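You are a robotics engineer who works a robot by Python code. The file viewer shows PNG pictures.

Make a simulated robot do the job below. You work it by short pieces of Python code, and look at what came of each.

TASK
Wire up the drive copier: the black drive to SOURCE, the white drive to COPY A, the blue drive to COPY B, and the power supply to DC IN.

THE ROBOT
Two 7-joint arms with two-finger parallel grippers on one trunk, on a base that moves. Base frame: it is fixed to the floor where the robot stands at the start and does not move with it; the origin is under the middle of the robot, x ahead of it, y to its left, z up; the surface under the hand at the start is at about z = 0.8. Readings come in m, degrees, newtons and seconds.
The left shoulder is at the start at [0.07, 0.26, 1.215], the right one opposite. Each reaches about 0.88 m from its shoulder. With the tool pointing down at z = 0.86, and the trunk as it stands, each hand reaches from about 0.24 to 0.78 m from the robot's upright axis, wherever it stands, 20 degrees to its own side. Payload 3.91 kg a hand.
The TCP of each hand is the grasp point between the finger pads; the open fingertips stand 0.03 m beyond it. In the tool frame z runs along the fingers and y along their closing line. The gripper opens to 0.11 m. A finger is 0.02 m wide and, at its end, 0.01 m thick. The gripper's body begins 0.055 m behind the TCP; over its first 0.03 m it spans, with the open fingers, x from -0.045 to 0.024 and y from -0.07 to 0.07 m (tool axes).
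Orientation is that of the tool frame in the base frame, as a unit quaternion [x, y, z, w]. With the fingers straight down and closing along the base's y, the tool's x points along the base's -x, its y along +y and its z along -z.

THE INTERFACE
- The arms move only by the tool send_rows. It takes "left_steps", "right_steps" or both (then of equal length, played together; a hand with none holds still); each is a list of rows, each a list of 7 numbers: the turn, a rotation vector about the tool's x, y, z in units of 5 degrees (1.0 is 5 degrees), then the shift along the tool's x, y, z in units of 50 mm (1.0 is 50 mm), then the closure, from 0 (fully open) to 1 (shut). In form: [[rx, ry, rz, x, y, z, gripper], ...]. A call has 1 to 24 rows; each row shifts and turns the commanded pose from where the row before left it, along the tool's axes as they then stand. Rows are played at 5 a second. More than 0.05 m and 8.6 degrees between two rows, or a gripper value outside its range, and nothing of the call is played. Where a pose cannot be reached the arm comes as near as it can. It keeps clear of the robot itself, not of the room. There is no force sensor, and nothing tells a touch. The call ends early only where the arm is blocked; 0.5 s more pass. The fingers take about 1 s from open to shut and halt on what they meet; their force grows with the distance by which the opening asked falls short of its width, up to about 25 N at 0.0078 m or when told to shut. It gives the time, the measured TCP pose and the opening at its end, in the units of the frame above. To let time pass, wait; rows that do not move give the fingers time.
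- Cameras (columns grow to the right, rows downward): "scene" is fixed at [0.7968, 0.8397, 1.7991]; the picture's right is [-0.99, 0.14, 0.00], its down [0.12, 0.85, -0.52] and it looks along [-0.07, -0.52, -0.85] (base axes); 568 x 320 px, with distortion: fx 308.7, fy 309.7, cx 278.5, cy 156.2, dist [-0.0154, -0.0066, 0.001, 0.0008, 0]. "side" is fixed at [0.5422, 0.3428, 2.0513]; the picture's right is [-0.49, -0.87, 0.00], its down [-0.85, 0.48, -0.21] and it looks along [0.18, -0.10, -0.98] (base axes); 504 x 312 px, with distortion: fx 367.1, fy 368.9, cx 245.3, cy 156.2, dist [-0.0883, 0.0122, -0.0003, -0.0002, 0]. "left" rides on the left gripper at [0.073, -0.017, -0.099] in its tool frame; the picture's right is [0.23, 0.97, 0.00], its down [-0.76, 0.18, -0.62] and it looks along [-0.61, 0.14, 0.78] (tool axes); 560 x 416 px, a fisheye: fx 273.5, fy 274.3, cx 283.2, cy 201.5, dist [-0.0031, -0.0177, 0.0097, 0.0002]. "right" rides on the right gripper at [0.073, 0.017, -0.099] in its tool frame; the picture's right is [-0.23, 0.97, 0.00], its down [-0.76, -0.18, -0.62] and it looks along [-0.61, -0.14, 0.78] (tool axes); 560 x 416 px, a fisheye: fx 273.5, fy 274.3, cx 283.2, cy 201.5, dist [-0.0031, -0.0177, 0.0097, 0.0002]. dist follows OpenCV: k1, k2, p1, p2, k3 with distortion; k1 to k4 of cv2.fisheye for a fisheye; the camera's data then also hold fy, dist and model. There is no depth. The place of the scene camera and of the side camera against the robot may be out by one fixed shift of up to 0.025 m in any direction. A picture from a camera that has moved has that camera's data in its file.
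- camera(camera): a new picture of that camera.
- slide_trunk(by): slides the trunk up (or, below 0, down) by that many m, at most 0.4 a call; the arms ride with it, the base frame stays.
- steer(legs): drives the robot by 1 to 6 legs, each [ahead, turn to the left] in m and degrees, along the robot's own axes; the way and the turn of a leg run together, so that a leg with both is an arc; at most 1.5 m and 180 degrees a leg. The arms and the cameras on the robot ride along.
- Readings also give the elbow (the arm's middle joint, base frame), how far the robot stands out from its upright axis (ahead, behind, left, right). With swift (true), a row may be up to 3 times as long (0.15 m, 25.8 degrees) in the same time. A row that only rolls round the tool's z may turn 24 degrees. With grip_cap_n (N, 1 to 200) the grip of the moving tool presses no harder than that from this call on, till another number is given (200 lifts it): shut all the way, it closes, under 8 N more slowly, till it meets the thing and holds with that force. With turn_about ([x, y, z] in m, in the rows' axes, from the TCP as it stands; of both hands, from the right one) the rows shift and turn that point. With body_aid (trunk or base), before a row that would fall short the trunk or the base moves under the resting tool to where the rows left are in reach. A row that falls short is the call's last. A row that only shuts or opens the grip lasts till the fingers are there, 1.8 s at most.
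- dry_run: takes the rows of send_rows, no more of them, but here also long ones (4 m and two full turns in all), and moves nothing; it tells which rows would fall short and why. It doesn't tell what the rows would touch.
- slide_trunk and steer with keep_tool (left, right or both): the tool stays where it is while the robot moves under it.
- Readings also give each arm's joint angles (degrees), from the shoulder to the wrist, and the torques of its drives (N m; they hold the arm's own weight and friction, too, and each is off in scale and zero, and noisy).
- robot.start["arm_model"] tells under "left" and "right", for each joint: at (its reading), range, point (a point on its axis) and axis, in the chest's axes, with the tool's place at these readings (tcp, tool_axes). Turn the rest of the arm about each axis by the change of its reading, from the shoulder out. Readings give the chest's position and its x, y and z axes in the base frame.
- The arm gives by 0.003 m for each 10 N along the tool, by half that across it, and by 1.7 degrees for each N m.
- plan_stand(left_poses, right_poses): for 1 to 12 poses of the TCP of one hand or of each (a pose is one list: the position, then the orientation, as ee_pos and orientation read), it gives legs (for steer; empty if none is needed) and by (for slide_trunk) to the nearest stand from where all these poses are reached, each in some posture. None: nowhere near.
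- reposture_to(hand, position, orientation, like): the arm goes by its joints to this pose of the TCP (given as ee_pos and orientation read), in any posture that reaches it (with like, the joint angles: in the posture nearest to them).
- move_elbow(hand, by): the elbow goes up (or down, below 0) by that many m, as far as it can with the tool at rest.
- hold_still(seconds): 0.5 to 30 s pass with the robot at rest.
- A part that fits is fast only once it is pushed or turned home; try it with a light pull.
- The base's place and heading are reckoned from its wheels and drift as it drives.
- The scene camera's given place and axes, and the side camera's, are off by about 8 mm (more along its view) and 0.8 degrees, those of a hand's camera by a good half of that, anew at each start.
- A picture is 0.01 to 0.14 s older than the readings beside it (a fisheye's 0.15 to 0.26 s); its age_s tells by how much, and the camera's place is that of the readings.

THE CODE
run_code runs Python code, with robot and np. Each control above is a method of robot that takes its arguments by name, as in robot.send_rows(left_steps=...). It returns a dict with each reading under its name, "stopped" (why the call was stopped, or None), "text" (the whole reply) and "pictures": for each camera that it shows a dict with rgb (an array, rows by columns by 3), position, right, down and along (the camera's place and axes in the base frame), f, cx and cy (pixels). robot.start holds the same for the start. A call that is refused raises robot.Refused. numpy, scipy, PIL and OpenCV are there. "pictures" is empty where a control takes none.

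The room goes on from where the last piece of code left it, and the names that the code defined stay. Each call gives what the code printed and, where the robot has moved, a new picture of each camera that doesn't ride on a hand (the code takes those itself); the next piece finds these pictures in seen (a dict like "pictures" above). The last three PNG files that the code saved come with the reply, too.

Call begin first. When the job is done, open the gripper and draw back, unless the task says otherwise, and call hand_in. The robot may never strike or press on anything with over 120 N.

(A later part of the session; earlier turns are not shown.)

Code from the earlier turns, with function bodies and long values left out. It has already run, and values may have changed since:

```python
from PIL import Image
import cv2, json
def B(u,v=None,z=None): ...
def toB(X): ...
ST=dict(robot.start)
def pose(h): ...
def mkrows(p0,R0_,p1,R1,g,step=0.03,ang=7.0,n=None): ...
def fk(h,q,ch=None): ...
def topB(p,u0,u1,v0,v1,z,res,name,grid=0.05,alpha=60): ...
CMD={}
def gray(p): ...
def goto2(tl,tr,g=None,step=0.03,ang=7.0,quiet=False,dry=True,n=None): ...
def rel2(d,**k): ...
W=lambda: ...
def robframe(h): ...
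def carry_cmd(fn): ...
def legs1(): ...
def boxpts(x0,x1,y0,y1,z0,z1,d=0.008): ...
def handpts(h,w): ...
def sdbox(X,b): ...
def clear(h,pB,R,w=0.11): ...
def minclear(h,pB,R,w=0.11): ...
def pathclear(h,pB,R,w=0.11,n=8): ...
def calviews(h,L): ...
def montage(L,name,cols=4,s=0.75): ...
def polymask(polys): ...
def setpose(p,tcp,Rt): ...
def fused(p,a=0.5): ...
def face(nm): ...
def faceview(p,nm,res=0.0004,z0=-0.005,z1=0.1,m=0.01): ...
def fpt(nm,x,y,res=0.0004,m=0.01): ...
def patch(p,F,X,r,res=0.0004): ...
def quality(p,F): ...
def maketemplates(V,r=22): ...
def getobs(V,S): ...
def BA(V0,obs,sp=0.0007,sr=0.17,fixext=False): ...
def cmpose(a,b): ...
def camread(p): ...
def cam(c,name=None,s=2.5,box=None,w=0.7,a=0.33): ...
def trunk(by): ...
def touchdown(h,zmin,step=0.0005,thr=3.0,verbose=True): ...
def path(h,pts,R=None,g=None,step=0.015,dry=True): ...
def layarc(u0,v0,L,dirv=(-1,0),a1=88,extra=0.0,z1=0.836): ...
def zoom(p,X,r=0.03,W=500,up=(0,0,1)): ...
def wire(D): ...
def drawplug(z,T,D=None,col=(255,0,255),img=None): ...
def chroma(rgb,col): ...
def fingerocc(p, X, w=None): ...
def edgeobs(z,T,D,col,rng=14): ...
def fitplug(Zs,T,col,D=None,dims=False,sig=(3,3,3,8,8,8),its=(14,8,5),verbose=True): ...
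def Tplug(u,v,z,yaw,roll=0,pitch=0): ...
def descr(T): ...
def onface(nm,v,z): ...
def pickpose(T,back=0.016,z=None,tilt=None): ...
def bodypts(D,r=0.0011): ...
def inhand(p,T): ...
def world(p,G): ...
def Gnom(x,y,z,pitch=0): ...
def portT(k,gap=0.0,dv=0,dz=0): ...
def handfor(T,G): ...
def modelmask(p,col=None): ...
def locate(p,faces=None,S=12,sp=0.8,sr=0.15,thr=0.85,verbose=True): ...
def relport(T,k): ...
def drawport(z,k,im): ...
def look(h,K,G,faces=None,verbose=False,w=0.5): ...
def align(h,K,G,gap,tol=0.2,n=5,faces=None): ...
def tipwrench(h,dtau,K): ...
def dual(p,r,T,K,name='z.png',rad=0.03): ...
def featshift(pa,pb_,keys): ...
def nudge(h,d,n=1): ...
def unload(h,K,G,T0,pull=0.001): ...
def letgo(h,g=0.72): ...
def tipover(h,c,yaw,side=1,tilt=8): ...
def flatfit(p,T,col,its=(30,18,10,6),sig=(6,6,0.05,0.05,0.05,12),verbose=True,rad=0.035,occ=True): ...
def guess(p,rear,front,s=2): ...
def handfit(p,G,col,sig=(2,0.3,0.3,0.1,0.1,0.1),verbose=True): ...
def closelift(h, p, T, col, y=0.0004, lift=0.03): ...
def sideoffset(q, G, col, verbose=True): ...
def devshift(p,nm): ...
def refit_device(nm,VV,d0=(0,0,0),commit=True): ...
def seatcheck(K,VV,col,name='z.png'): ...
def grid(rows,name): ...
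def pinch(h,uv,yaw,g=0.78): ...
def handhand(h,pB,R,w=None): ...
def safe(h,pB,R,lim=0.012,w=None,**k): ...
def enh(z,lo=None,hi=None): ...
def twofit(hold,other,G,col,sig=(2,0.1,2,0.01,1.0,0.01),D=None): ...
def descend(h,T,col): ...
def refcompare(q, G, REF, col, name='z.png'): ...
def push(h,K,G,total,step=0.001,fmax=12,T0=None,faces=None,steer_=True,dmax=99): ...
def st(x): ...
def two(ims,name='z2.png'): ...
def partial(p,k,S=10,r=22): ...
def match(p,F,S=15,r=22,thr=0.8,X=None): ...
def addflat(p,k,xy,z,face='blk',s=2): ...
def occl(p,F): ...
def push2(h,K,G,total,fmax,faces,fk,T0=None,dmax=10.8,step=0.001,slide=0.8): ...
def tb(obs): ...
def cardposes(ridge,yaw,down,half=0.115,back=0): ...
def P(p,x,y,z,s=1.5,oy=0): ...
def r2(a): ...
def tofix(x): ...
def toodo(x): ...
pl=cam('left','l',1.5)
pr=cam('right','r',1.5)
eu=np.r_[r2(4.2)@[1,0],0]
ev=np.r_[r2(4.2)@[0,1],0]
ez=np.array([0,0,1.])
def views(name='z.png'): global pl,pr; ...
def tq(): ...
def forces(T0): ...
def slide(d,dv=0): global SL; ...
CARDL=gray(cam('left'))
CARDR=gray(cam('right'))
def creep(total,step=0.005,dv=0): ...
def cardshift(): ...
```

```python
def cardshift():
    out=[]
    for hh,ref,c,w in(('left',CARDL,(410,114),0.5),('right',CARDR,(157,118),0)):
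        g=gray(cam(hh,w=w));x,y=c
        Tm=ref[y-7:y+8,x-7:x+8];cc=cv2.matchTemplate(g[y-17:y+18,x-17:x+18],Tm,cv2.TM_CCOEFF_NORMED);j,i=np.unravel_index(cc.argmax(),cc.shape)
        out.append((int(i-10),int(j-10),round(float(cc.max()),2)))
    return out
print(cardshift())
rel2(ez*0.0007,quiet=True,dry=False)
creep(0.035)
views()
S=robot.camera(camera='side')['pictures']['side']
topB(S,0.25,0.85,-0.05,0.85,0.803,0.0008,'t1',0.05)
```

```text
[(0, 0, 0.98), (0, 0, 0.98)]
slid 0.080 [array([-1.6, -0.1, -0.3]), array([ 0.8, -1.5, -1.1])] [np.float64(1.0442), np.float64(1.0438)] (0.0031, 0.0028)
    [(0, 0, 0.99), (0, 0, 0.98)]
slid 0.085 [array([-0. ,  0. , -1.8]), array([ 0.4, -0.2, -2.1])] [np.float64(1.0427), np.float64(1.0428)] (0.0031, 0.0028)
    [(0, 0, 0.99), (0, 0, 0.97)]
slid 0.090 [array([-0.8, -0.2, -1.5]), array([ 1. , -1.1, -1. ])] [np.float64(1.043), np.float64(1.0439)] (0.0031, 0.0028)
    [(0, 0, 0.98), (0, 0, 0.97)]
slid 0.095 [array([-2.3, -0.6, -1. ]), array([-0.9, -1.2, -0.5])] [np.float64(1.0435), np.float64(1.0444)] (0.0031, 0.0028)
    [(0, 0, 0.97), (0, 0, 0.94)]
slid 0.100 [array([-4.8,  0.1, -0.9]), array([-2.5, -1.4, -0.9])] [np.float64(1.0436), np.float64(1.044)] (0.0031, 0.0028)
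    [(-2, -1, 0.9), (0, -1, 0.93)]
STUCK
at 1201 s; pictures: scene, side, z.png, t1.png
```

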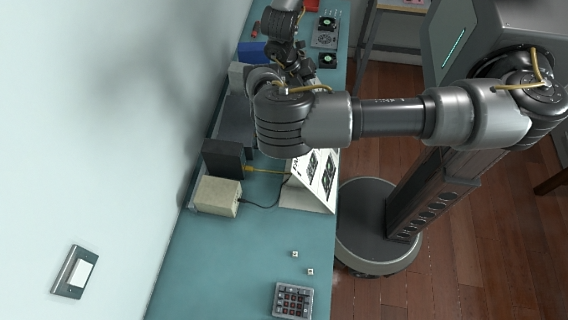

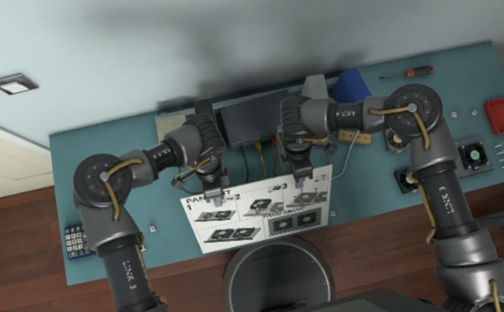

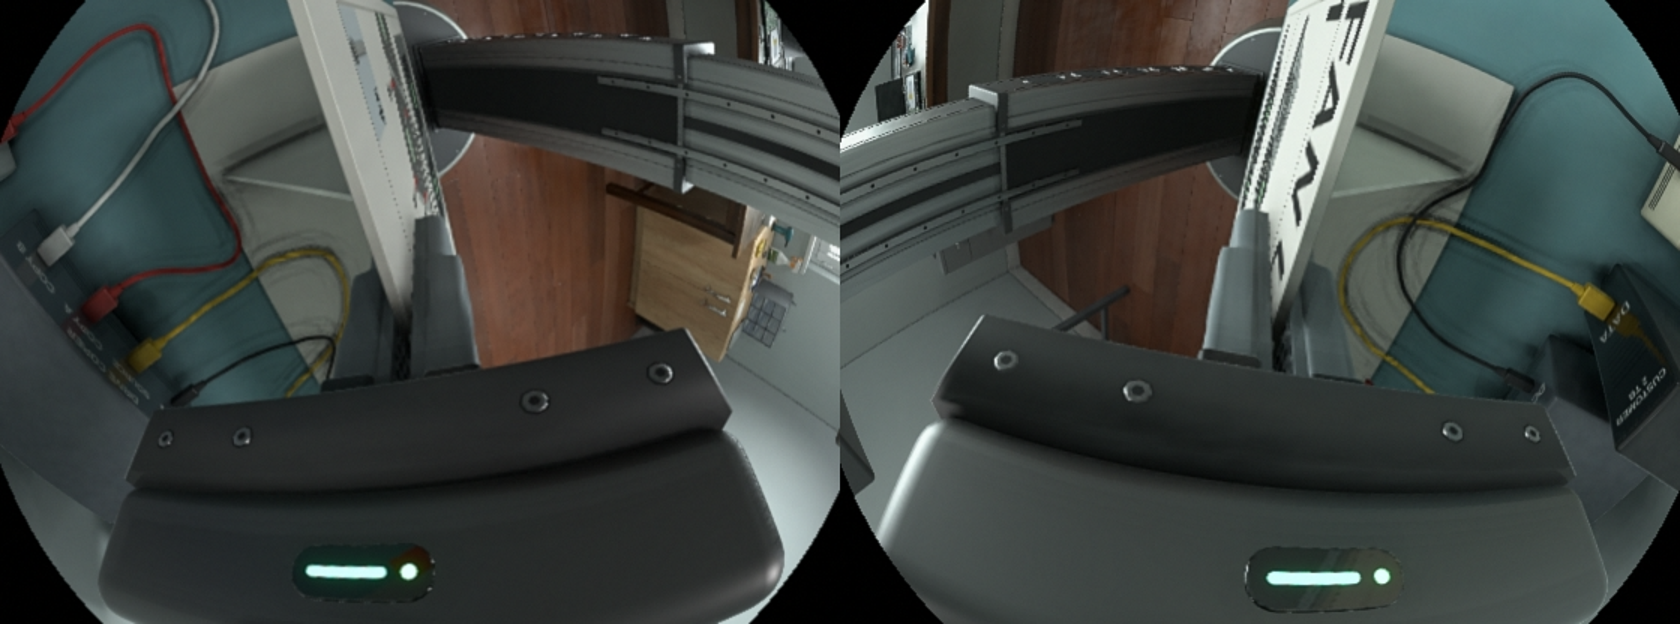

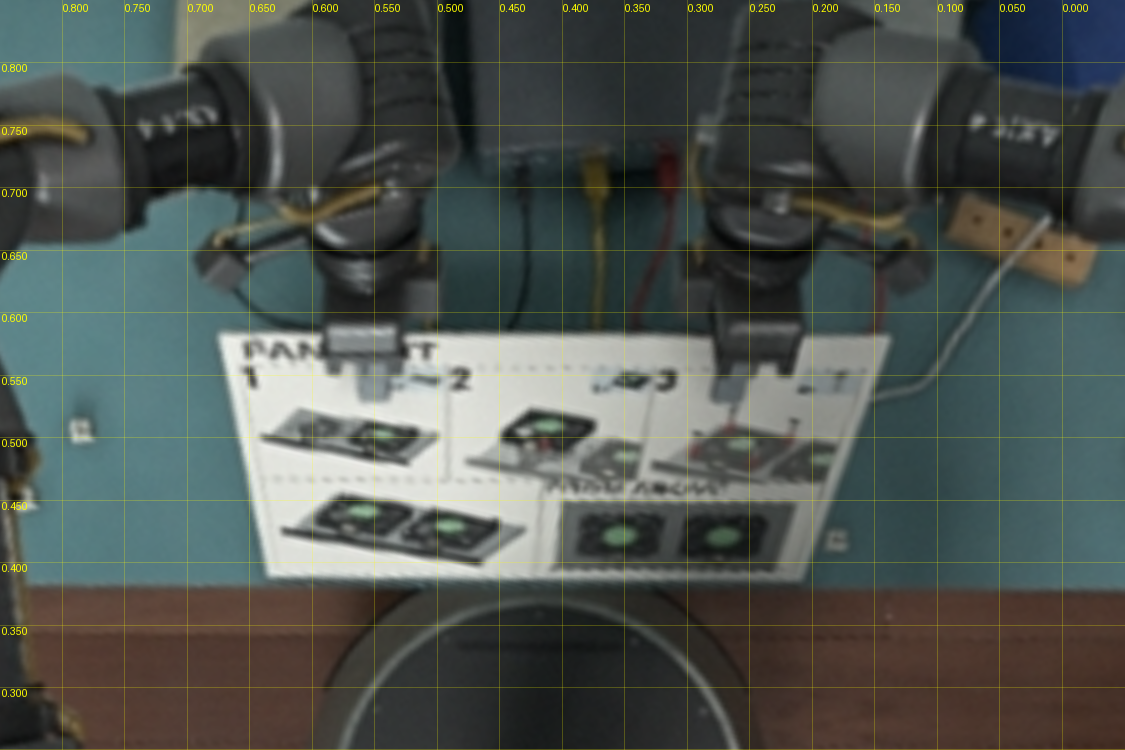

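```python
slide(-0.004)
views()
a=Image.fromarray(pr['rgb']).crop((0,0,240,280)).resize((840,980),Image.BICUBIC);b=Image.fromarray(pl['rgb']).crop((320,0,560,280)).resize((840,980),Image.BICUBIC)
Image.fromarray((255*(np.hstack([np.array(a),np.array(b)])/255.)**0.6).astype(np.uint8)).save('z.png')
print(cardshift())
```

```text
slid 0.096 [array([-0.7, -1.5, -2.1]), array([-1.5, -0.9, -0.5])] [np.float64(1.0424), np.float64(1.0444)] (0.003, 0.0028)
[(0, 0, 0.88), (0, 0, 0.96)]
at 1204 s; pictures: scene, side, z.png
```

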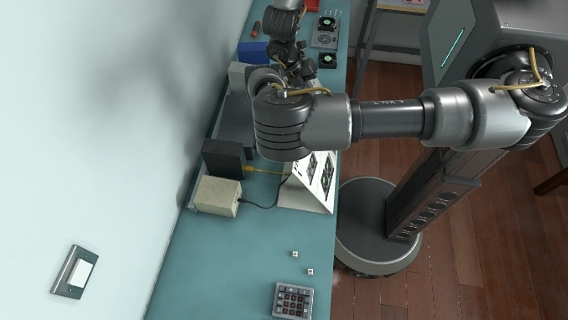

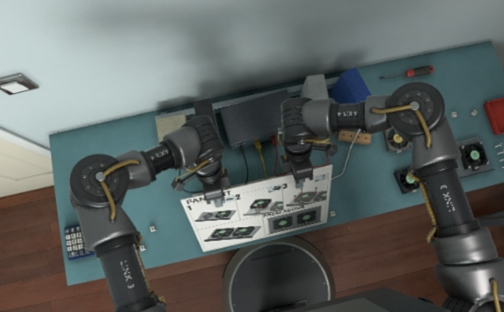

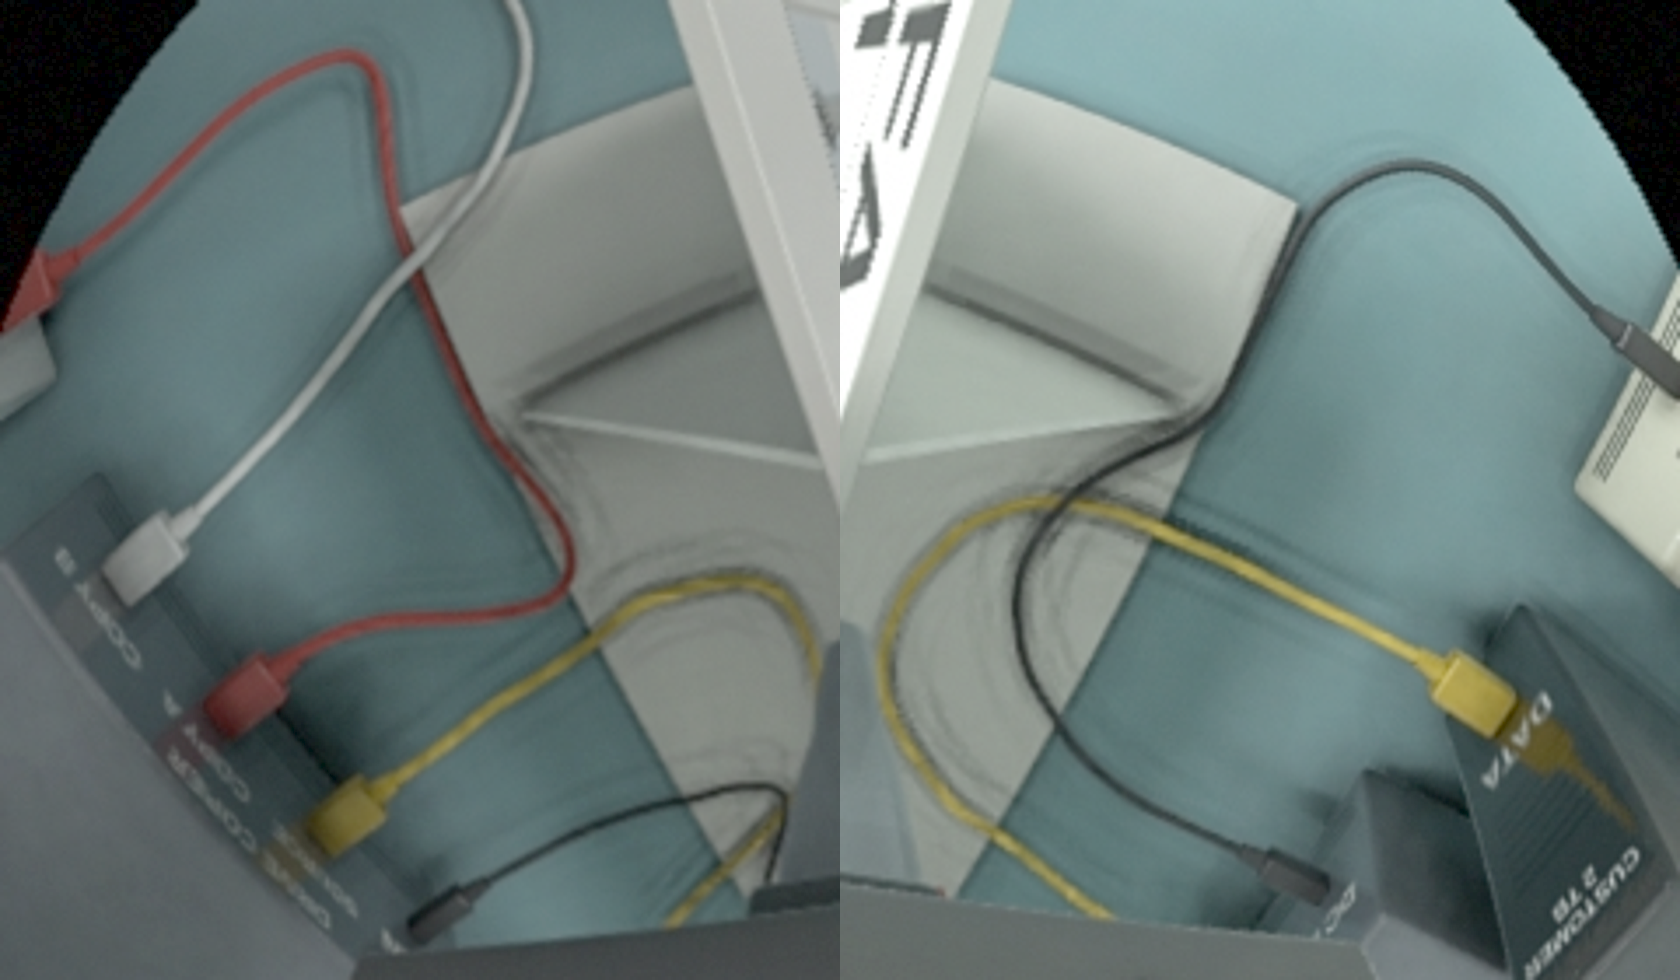

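```python
def zviews():
    views()
    a=Image.fromarray(pr['rgb']).crop((0,0,240,280)).resize((840,980),Image.BICUBIC);b=Image.fromarray(pl['rgb']).crop((320,0,560,280)).resize((840,980),Image.BICUBIC)
    Image.fromarray((255*(np.hstack([np.array(a),np.array(b)])/255.)**0.6).astype(np.uint8)).save('z.png')
    S=robot.camera(camera='side')['pictures']['side']
    topB(S,0.25,0.85,-0.05,0.85,0.803,0.0008,'t1',0.05)
rel2(ez*0.0015,quiet=True,dry=False)
creep(0.035)
zviews()
```

```text
slid 0.101 [array([-1. , -0.4, -2.7]), array([ 0.3, -1.1, -1.6])] [np.float64(1.0433), np.float64(1.0448)] (0.003, 0.0028)
    [(0, 0, 0.88), (0, 0, 0.92)]
slid 0.106 [array([-2. , -2. , -2.4]), array([ 0.9, -1. , -2.3])] [np.float64(1.0436), np.float64(1.0441)] (0.003, 0.0028)
    [(0, 0, 0.87), (0, 0, 0.91)]
slid 0.111 [array([-2.5, -1.2, -2.5]), array([ 1.3, -1.5, -1.7])] [np.float64(1.0435), np.float64(1.0447)] (0.003, 0.0028)
    [(-1, -1, 0.86), (10, -6, 0.76)]
STUCK
at 1211 s; pictures: scene, side, z.png, t1.png
```

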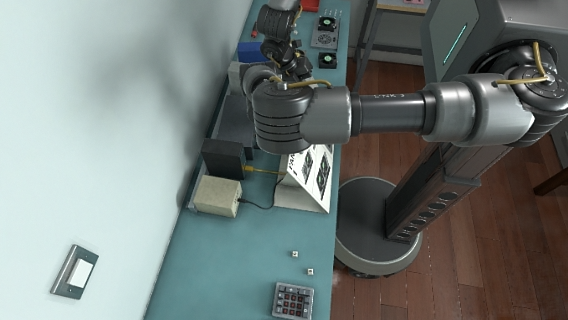

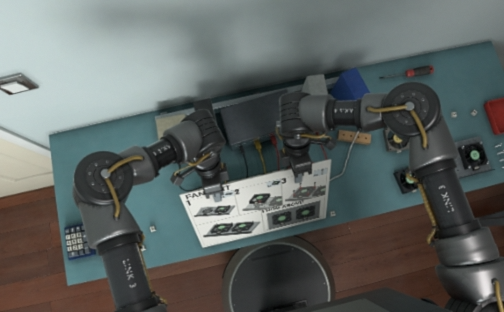

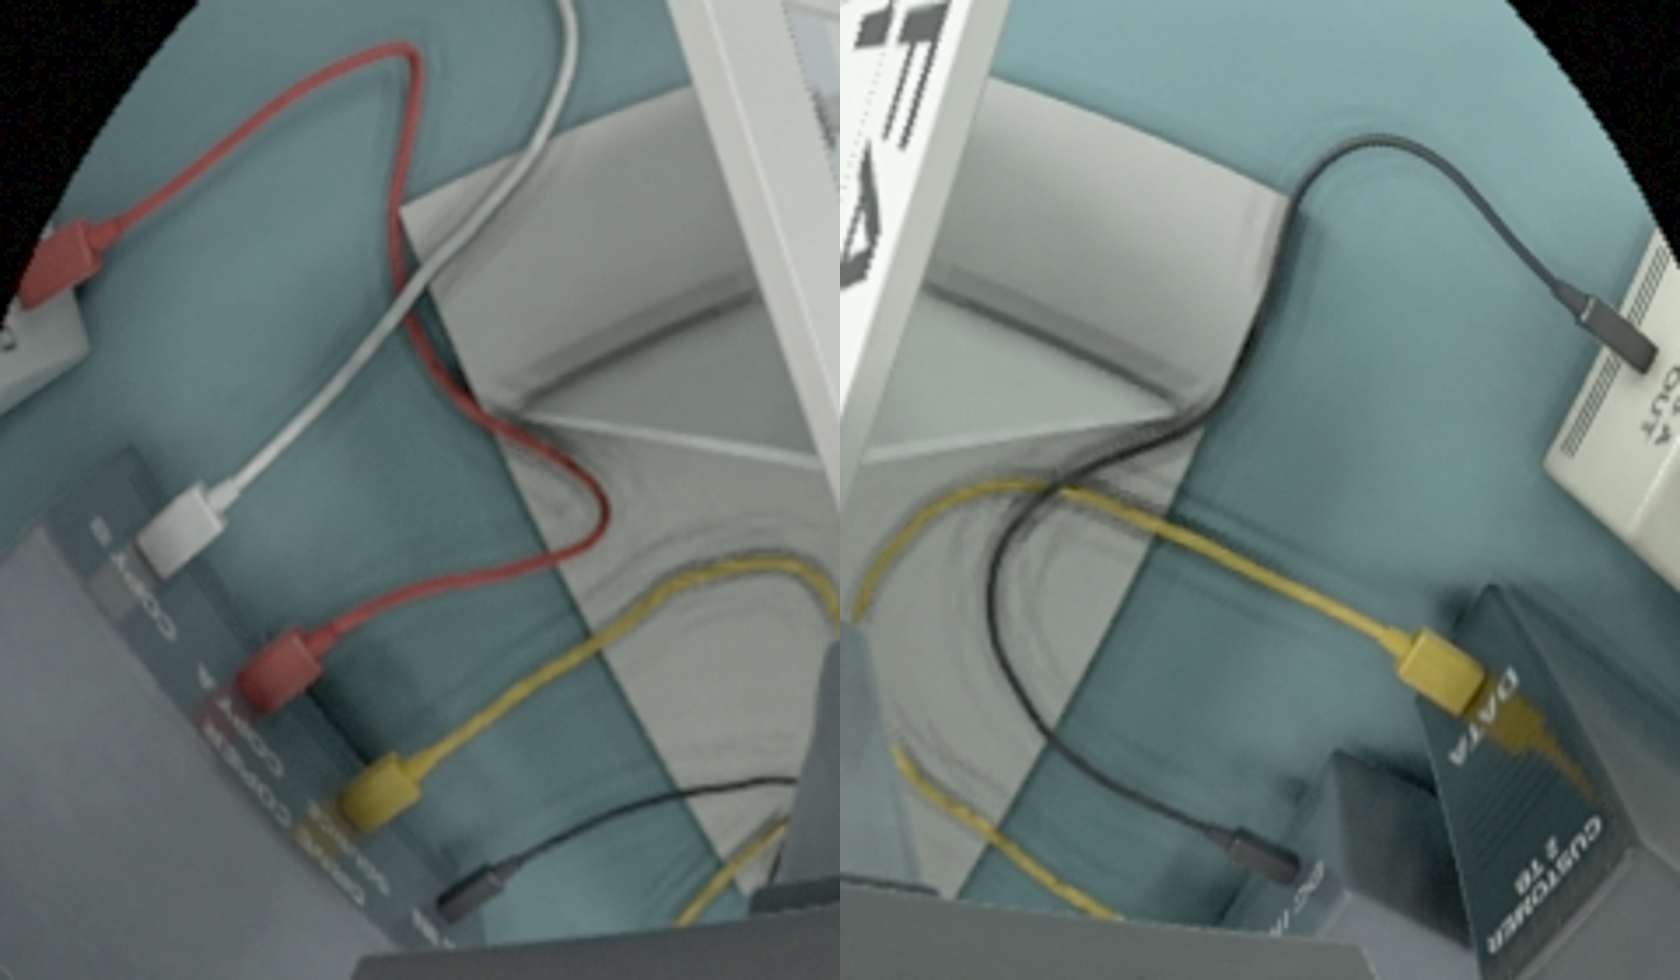

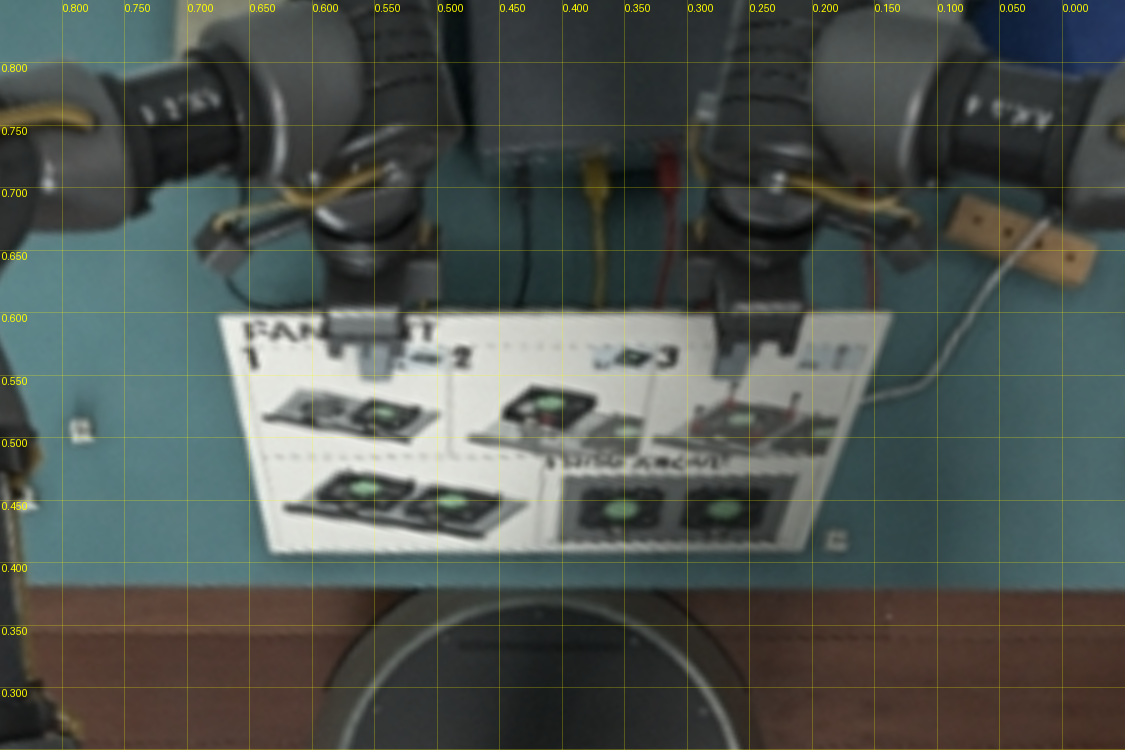

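```python
def creep(total,dv=0,step=0.005):
    n=int(round(np.hypot(total,dv)/step))
    for i in range(n):
        slide(total/n,dv/n);lag=[-(toB(pose(hh)[0]-CMD[hh][0])@eu)*1e3 for hh in CMD];lv=[(toB(pose(hh)[0]-CMD[hh][0])@ev)*1e3 for hh in CMD]
        if max(W())>0.0034 or np.mean(lag)>3.2 or abs(np.mean(lv))>3.5: print('STUCK');return False
    return True
rel2(ez*0.0007,quiet=True,dry=False)
creep(0.035)
zviews()
```

```text
slid 0.116 [array([-0.9, -1.8, -2. ]), array([ 2.1, -1.7, -1.3])] [np.float64(1.0447), np.float64(1.0458)] (0.003, 0.0028)
slid 0.121 [array([-0.8, -0.7, -3.1]), array([ 0.6, -1.5, -2.8])] [np.float64(1.0436), np.float64(1.0443)] (0.003, 0.0028)
slid 0.126 [array([-0.4, -1.3, -3. ]), array([ 1.2, -0.8, -3.3])] [np.float64(1.0437), np.float64(1.0438)] (0.003, 0.0028)
slid 0.131 [array([-1.2, -0.9, -2.6]), array([ 0.5, -0.9, -2. ])] [np.float64(1.0441), np.float64(1.0451)] (0.003, 0.0028)
slid 0.136 [array([-1.2, -0.9, -1.7]), array([-0.6, -0.6, -1.7])] [np.float64(1.045), np.float64(1.0454)] (0.003, 0.0028)
slid 0.141 [array([-1.4,  0.4, -3.2]), array([-0.1, -0. , -1.6])] [np.float64(1.0435), np.float64(1.0455)] (0.003, 0.0028)
slid 0.146 [array([-0.6, -0.7, -3. ]), array([ 0.5,  0.1, -0.5])] [np.float64(1.0437), np.float64(1.0466)] (0.003, 0.0028)
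at 1218 s; pictures: scene, side, z.png, t1.png
```

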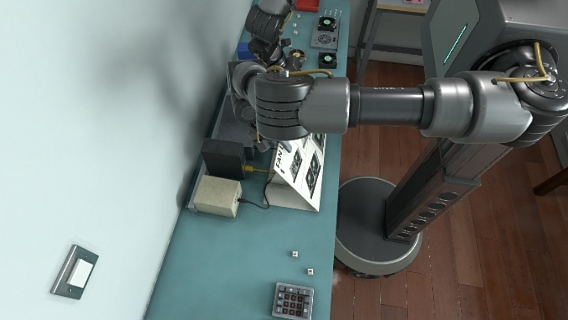

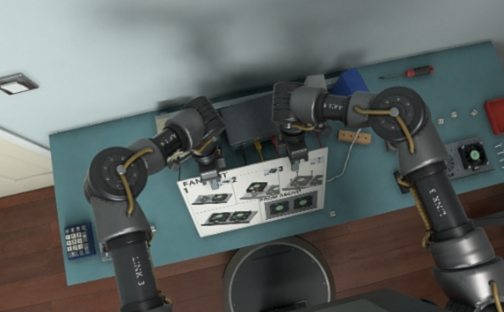

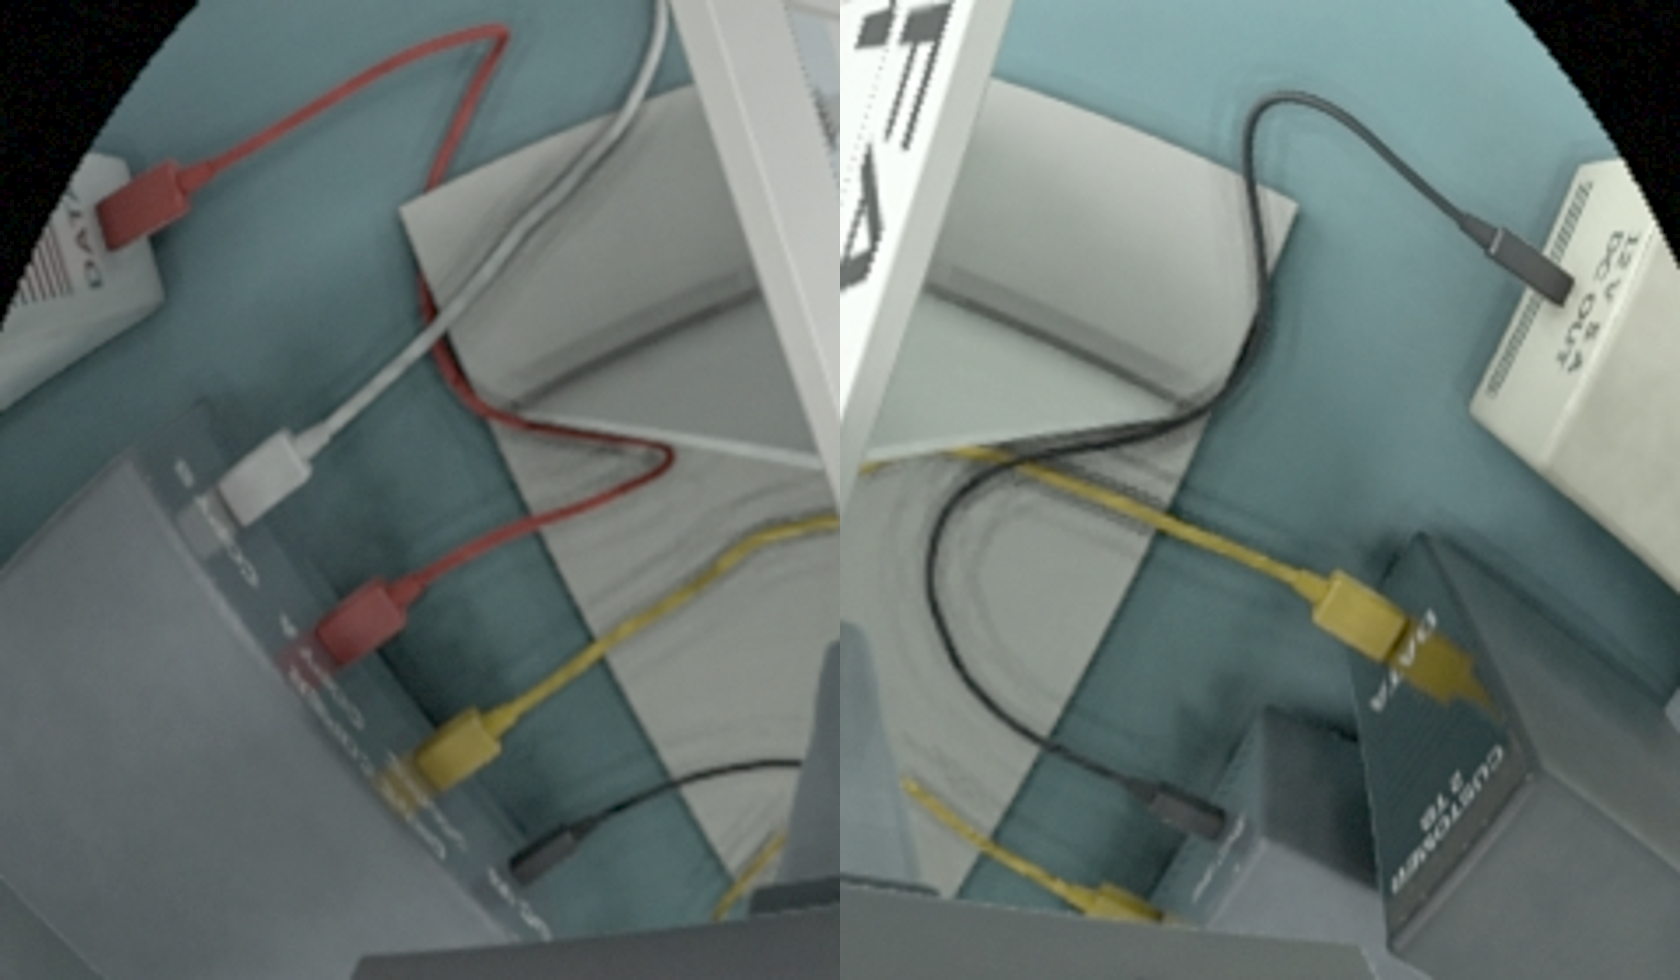

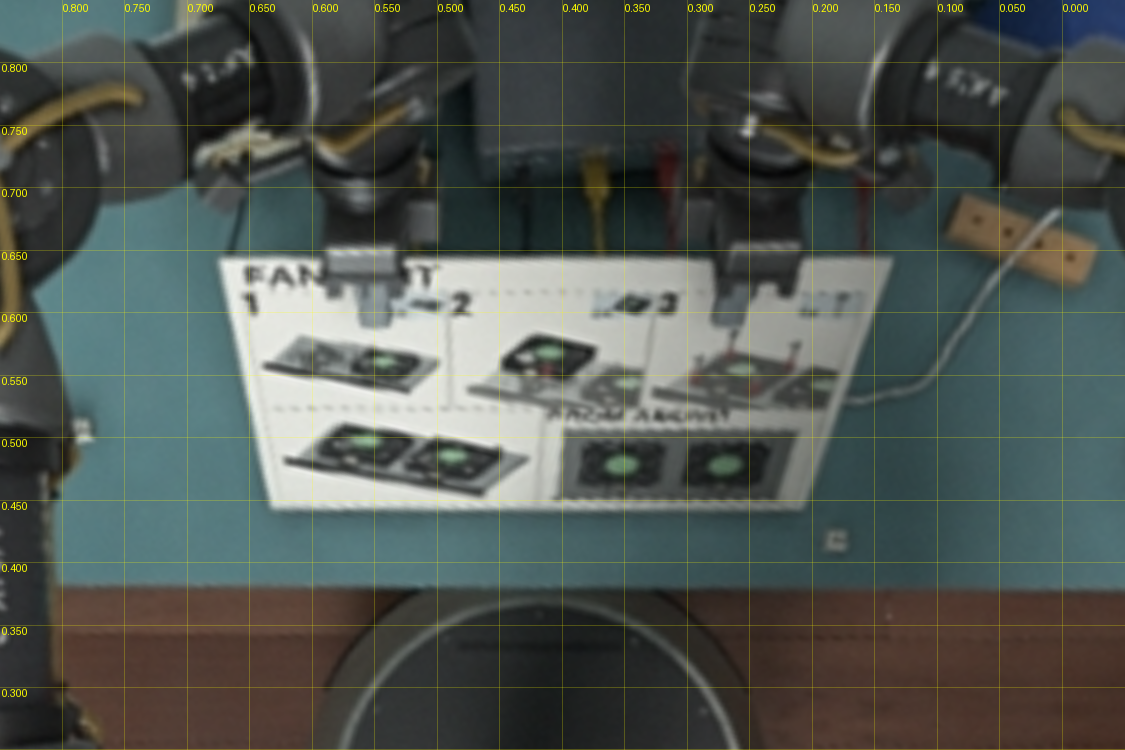

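```python
rel2(ez*0.002,quiet=True,dry=False)
creep(0.004,-0.026)
zviews()
```

```text
slid 0.147 [array([-1.2, -1.3, -1.4]), array([ 1.5, -0.6, -2.1])] [np.float64(1.0473), np.float64(1.047)] (0.003, 0.0028)
slid 0.148 [array([-0.1, -1.4, -2.8]), array([ 2.9, -0. , -2.1])] [np.float64(1.0459), np.float64(1.047)] (0.003, 0.0028)
slid 0.148 [array([-1. , -2.2, -3.4]), array([ 1.3, -2.1, -3.6])] [np.float64(1.0453), np.float64(1.0455)] (0.003, 0.0028)
slid 0.149 [array([ 0.1, -1.7, -2.3]), array([ 1.9, -1.8, -2.4])] [np.float64(1.0464), np.float64(1.0467)] (0.003, 0.0028)
slid 0.150 [array([-0.2, -2. , -2.9]), array([ 1.3, -1.4, -2.7])] [np.float64(1.0458), np.float64(1.0464)] (0.003, 0.0028)
at 1224 s; pictures: scene, side, z.png, t1.png
```

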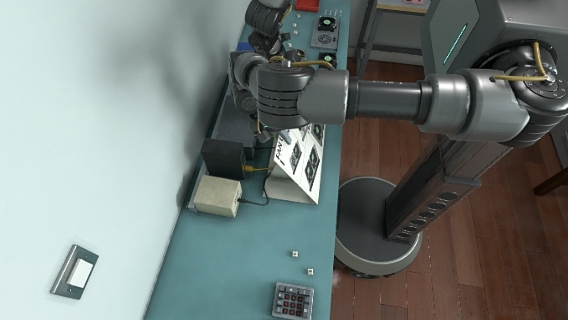

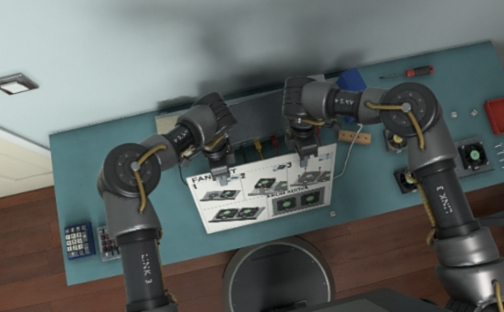

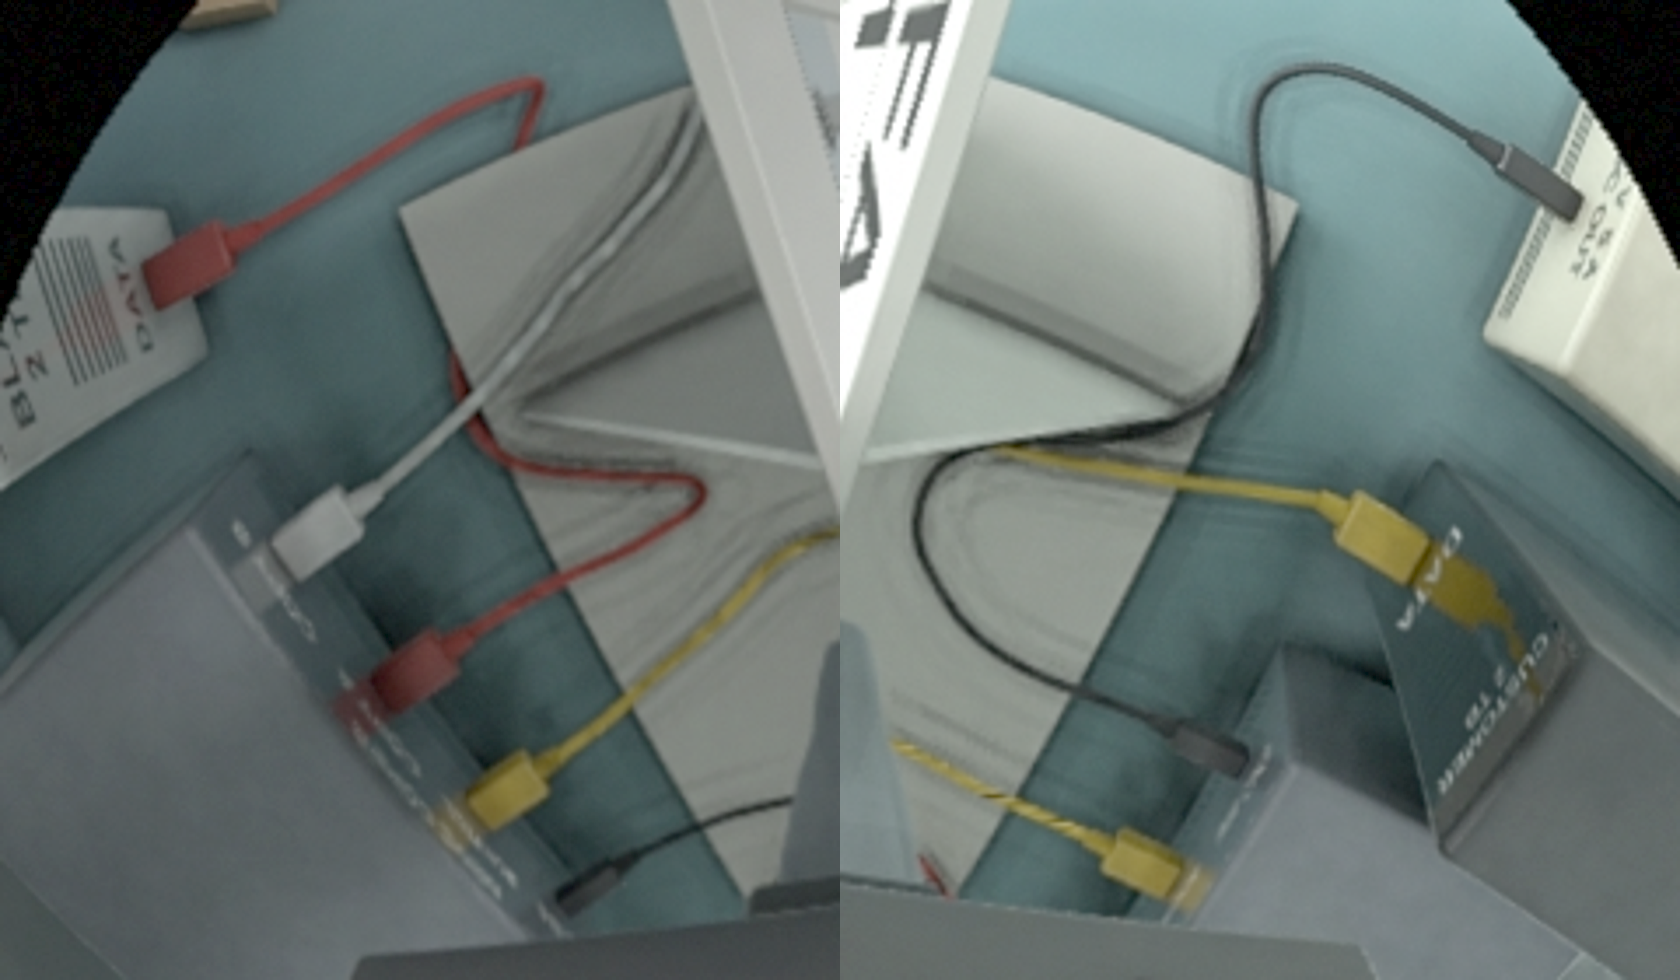

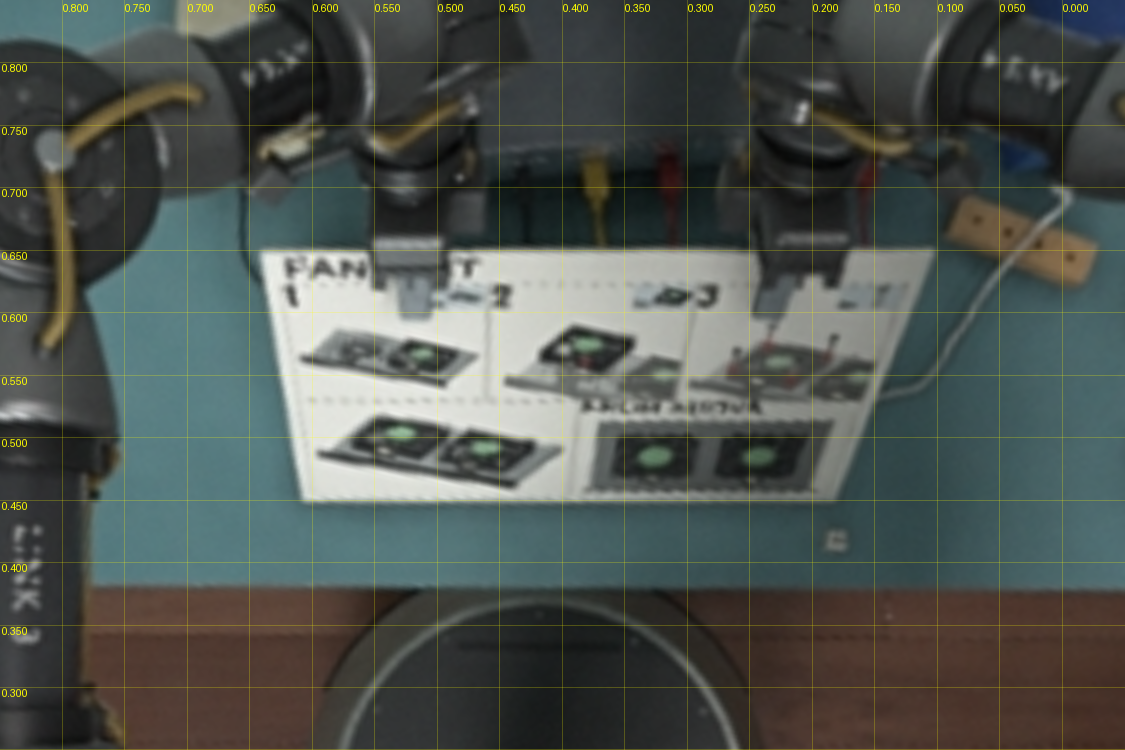

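```python
creep(0.017,-0.024)
zviews()
```

```text
slid 0.153 [array([-1.7, -1.7, -2. ]), array([ 0.4, -0.8, -2.3])] [np.float64(1.0467), np.float64(1.0468)] (0.003, 0.0028)
slid 0.156 [array([-1.4, -0.1, -3.5]), array([ 0.4, -1.2, -1.5])] [np.float64(1.0452), np.float64(1.0476)] (0.003, 0.0028)
slid 0.159 [array([-0.8, -0.8, -3. ]), array([ 1.3, -0.8, -3.1])] [np.float64(1.0457), np.float64(1.046)] (0.003, 0.0028)
slid 0.161 [array([-0.4, -0.7, -3.7]), array([ 1.7, -0.2, -2.3])] [np.float64(1.045), np.float64(1.0468)] (0.003, 0.0028)
slid 0.164 [array([-1.3, -0.9, -1.9]), array([ 1.9, -1.5, -2. ])] [np.float64(1.0468), np.float64(1.0471)] (0.003, 0.0028)
slid 0.167 [array([-1.3, -0. , -3.2]), array([ 1.5, -1. , -3.1])] [np.float64(1.0455), np.float64(1.046)] (0.003, 0.0028)
at 1231 s; pictures: scene, side, z.png, t1.png
```

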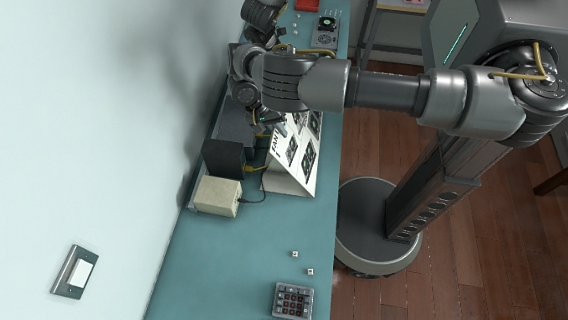

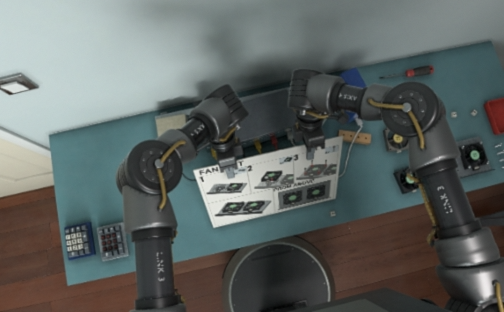

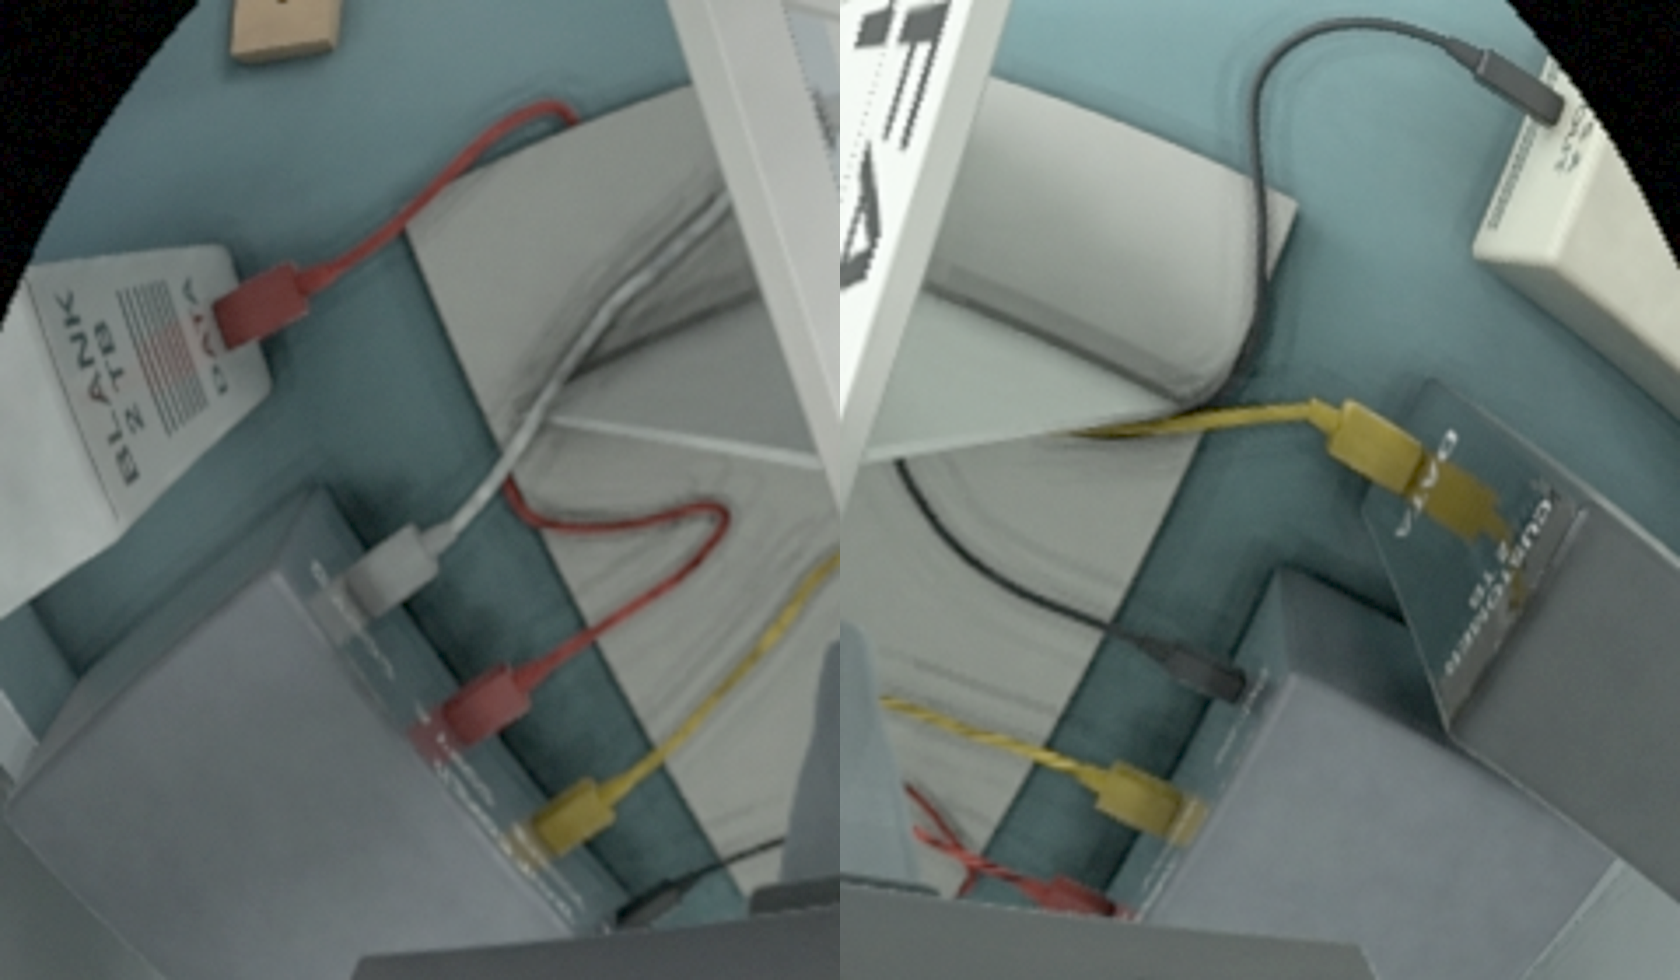

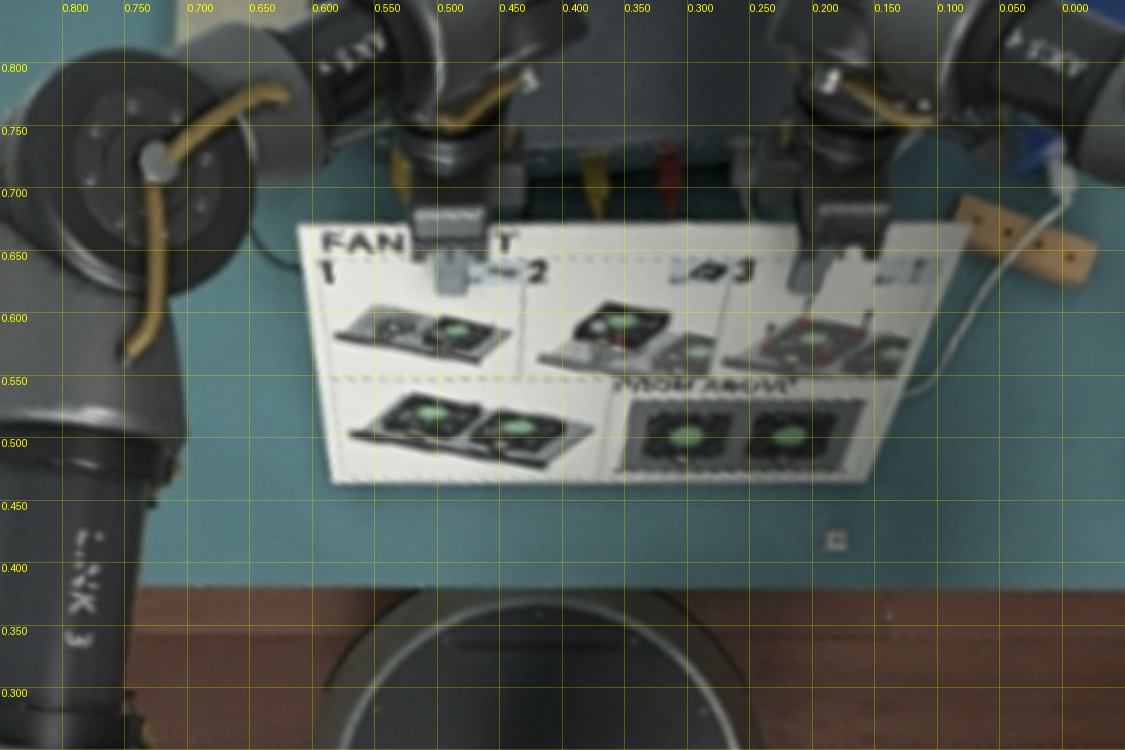

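```python
TQ0=tq()
for i in range(5):
    goto2((toB(CMD['left'][0])-ez*0.001,None),(toB(CMD['right'][0])-ez*0.0006,None),quiet=True,dry=False);F=forces(TQ0)
    print([round(pose(hh)[0][2],4) for hh in CMD],F,W())
    if F[0][2]+F[1][2]<-6: break
rel2(np.zeros(3),g=0.92,n=4,quiet=True,dry=False)
rel2(np.zeros(3),g=0.65,n=5,quiet=True,dry=False)
views('z0.png')
# straight up is fine with a 38 mm opening only for the first part; go along the panel's slope first
dn=toB(CMD['left'][1][:,2])
print(robot.dry_run(left_steps=mkrows(*CMD['left'],CMD['left'][0]-B(dn)*0.06+[0,0,0.01],CMD['left'][1],0.65,n=6),right_steps=mkrows(*CMD['right'],CMD['right'][0]-B(dn)*0.06+[0,0,0.01],CMD['right'][1],0.65,n=6))['text'])
for hh in CMD:
    _,_,pts,_=fk(hh,ST[hh+'_joint angles']);print([tofix(toB(x)).round(3) for x in pts[3:]])
```

```text
[np.float64(1.0456), np.float64(1.0472)] [array([-0.2, -1. , -2.3]), array([-0.3, -0. , -2. ])] (0.003, 0.0028)
[np.float64(1.0453), np.float64(1.0471)] [array([-0.7, -2. , -2.3]), array([ 0.4,  0.7, -1. ])] (0.003, 0.0028)
[np.float64(1.0439), np.float64(1.047)] [array([ 0. , -2.1, -4.2]), array([-0.4, -0.3, -1.9])] (0.003, 0.0028)
every row is in reach
[array([0.562, 0.626]), array([0.689, 0.464]), array([0.696, 0.487]), array([0.669, 0.487])]
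[array([0.56 , 0.128]), array([0.688, 0.28 ]), array([0.697, 0.256]), array([0.67 , 0.256])]
at 1238 s; pictures: scene, side, z0.png
```

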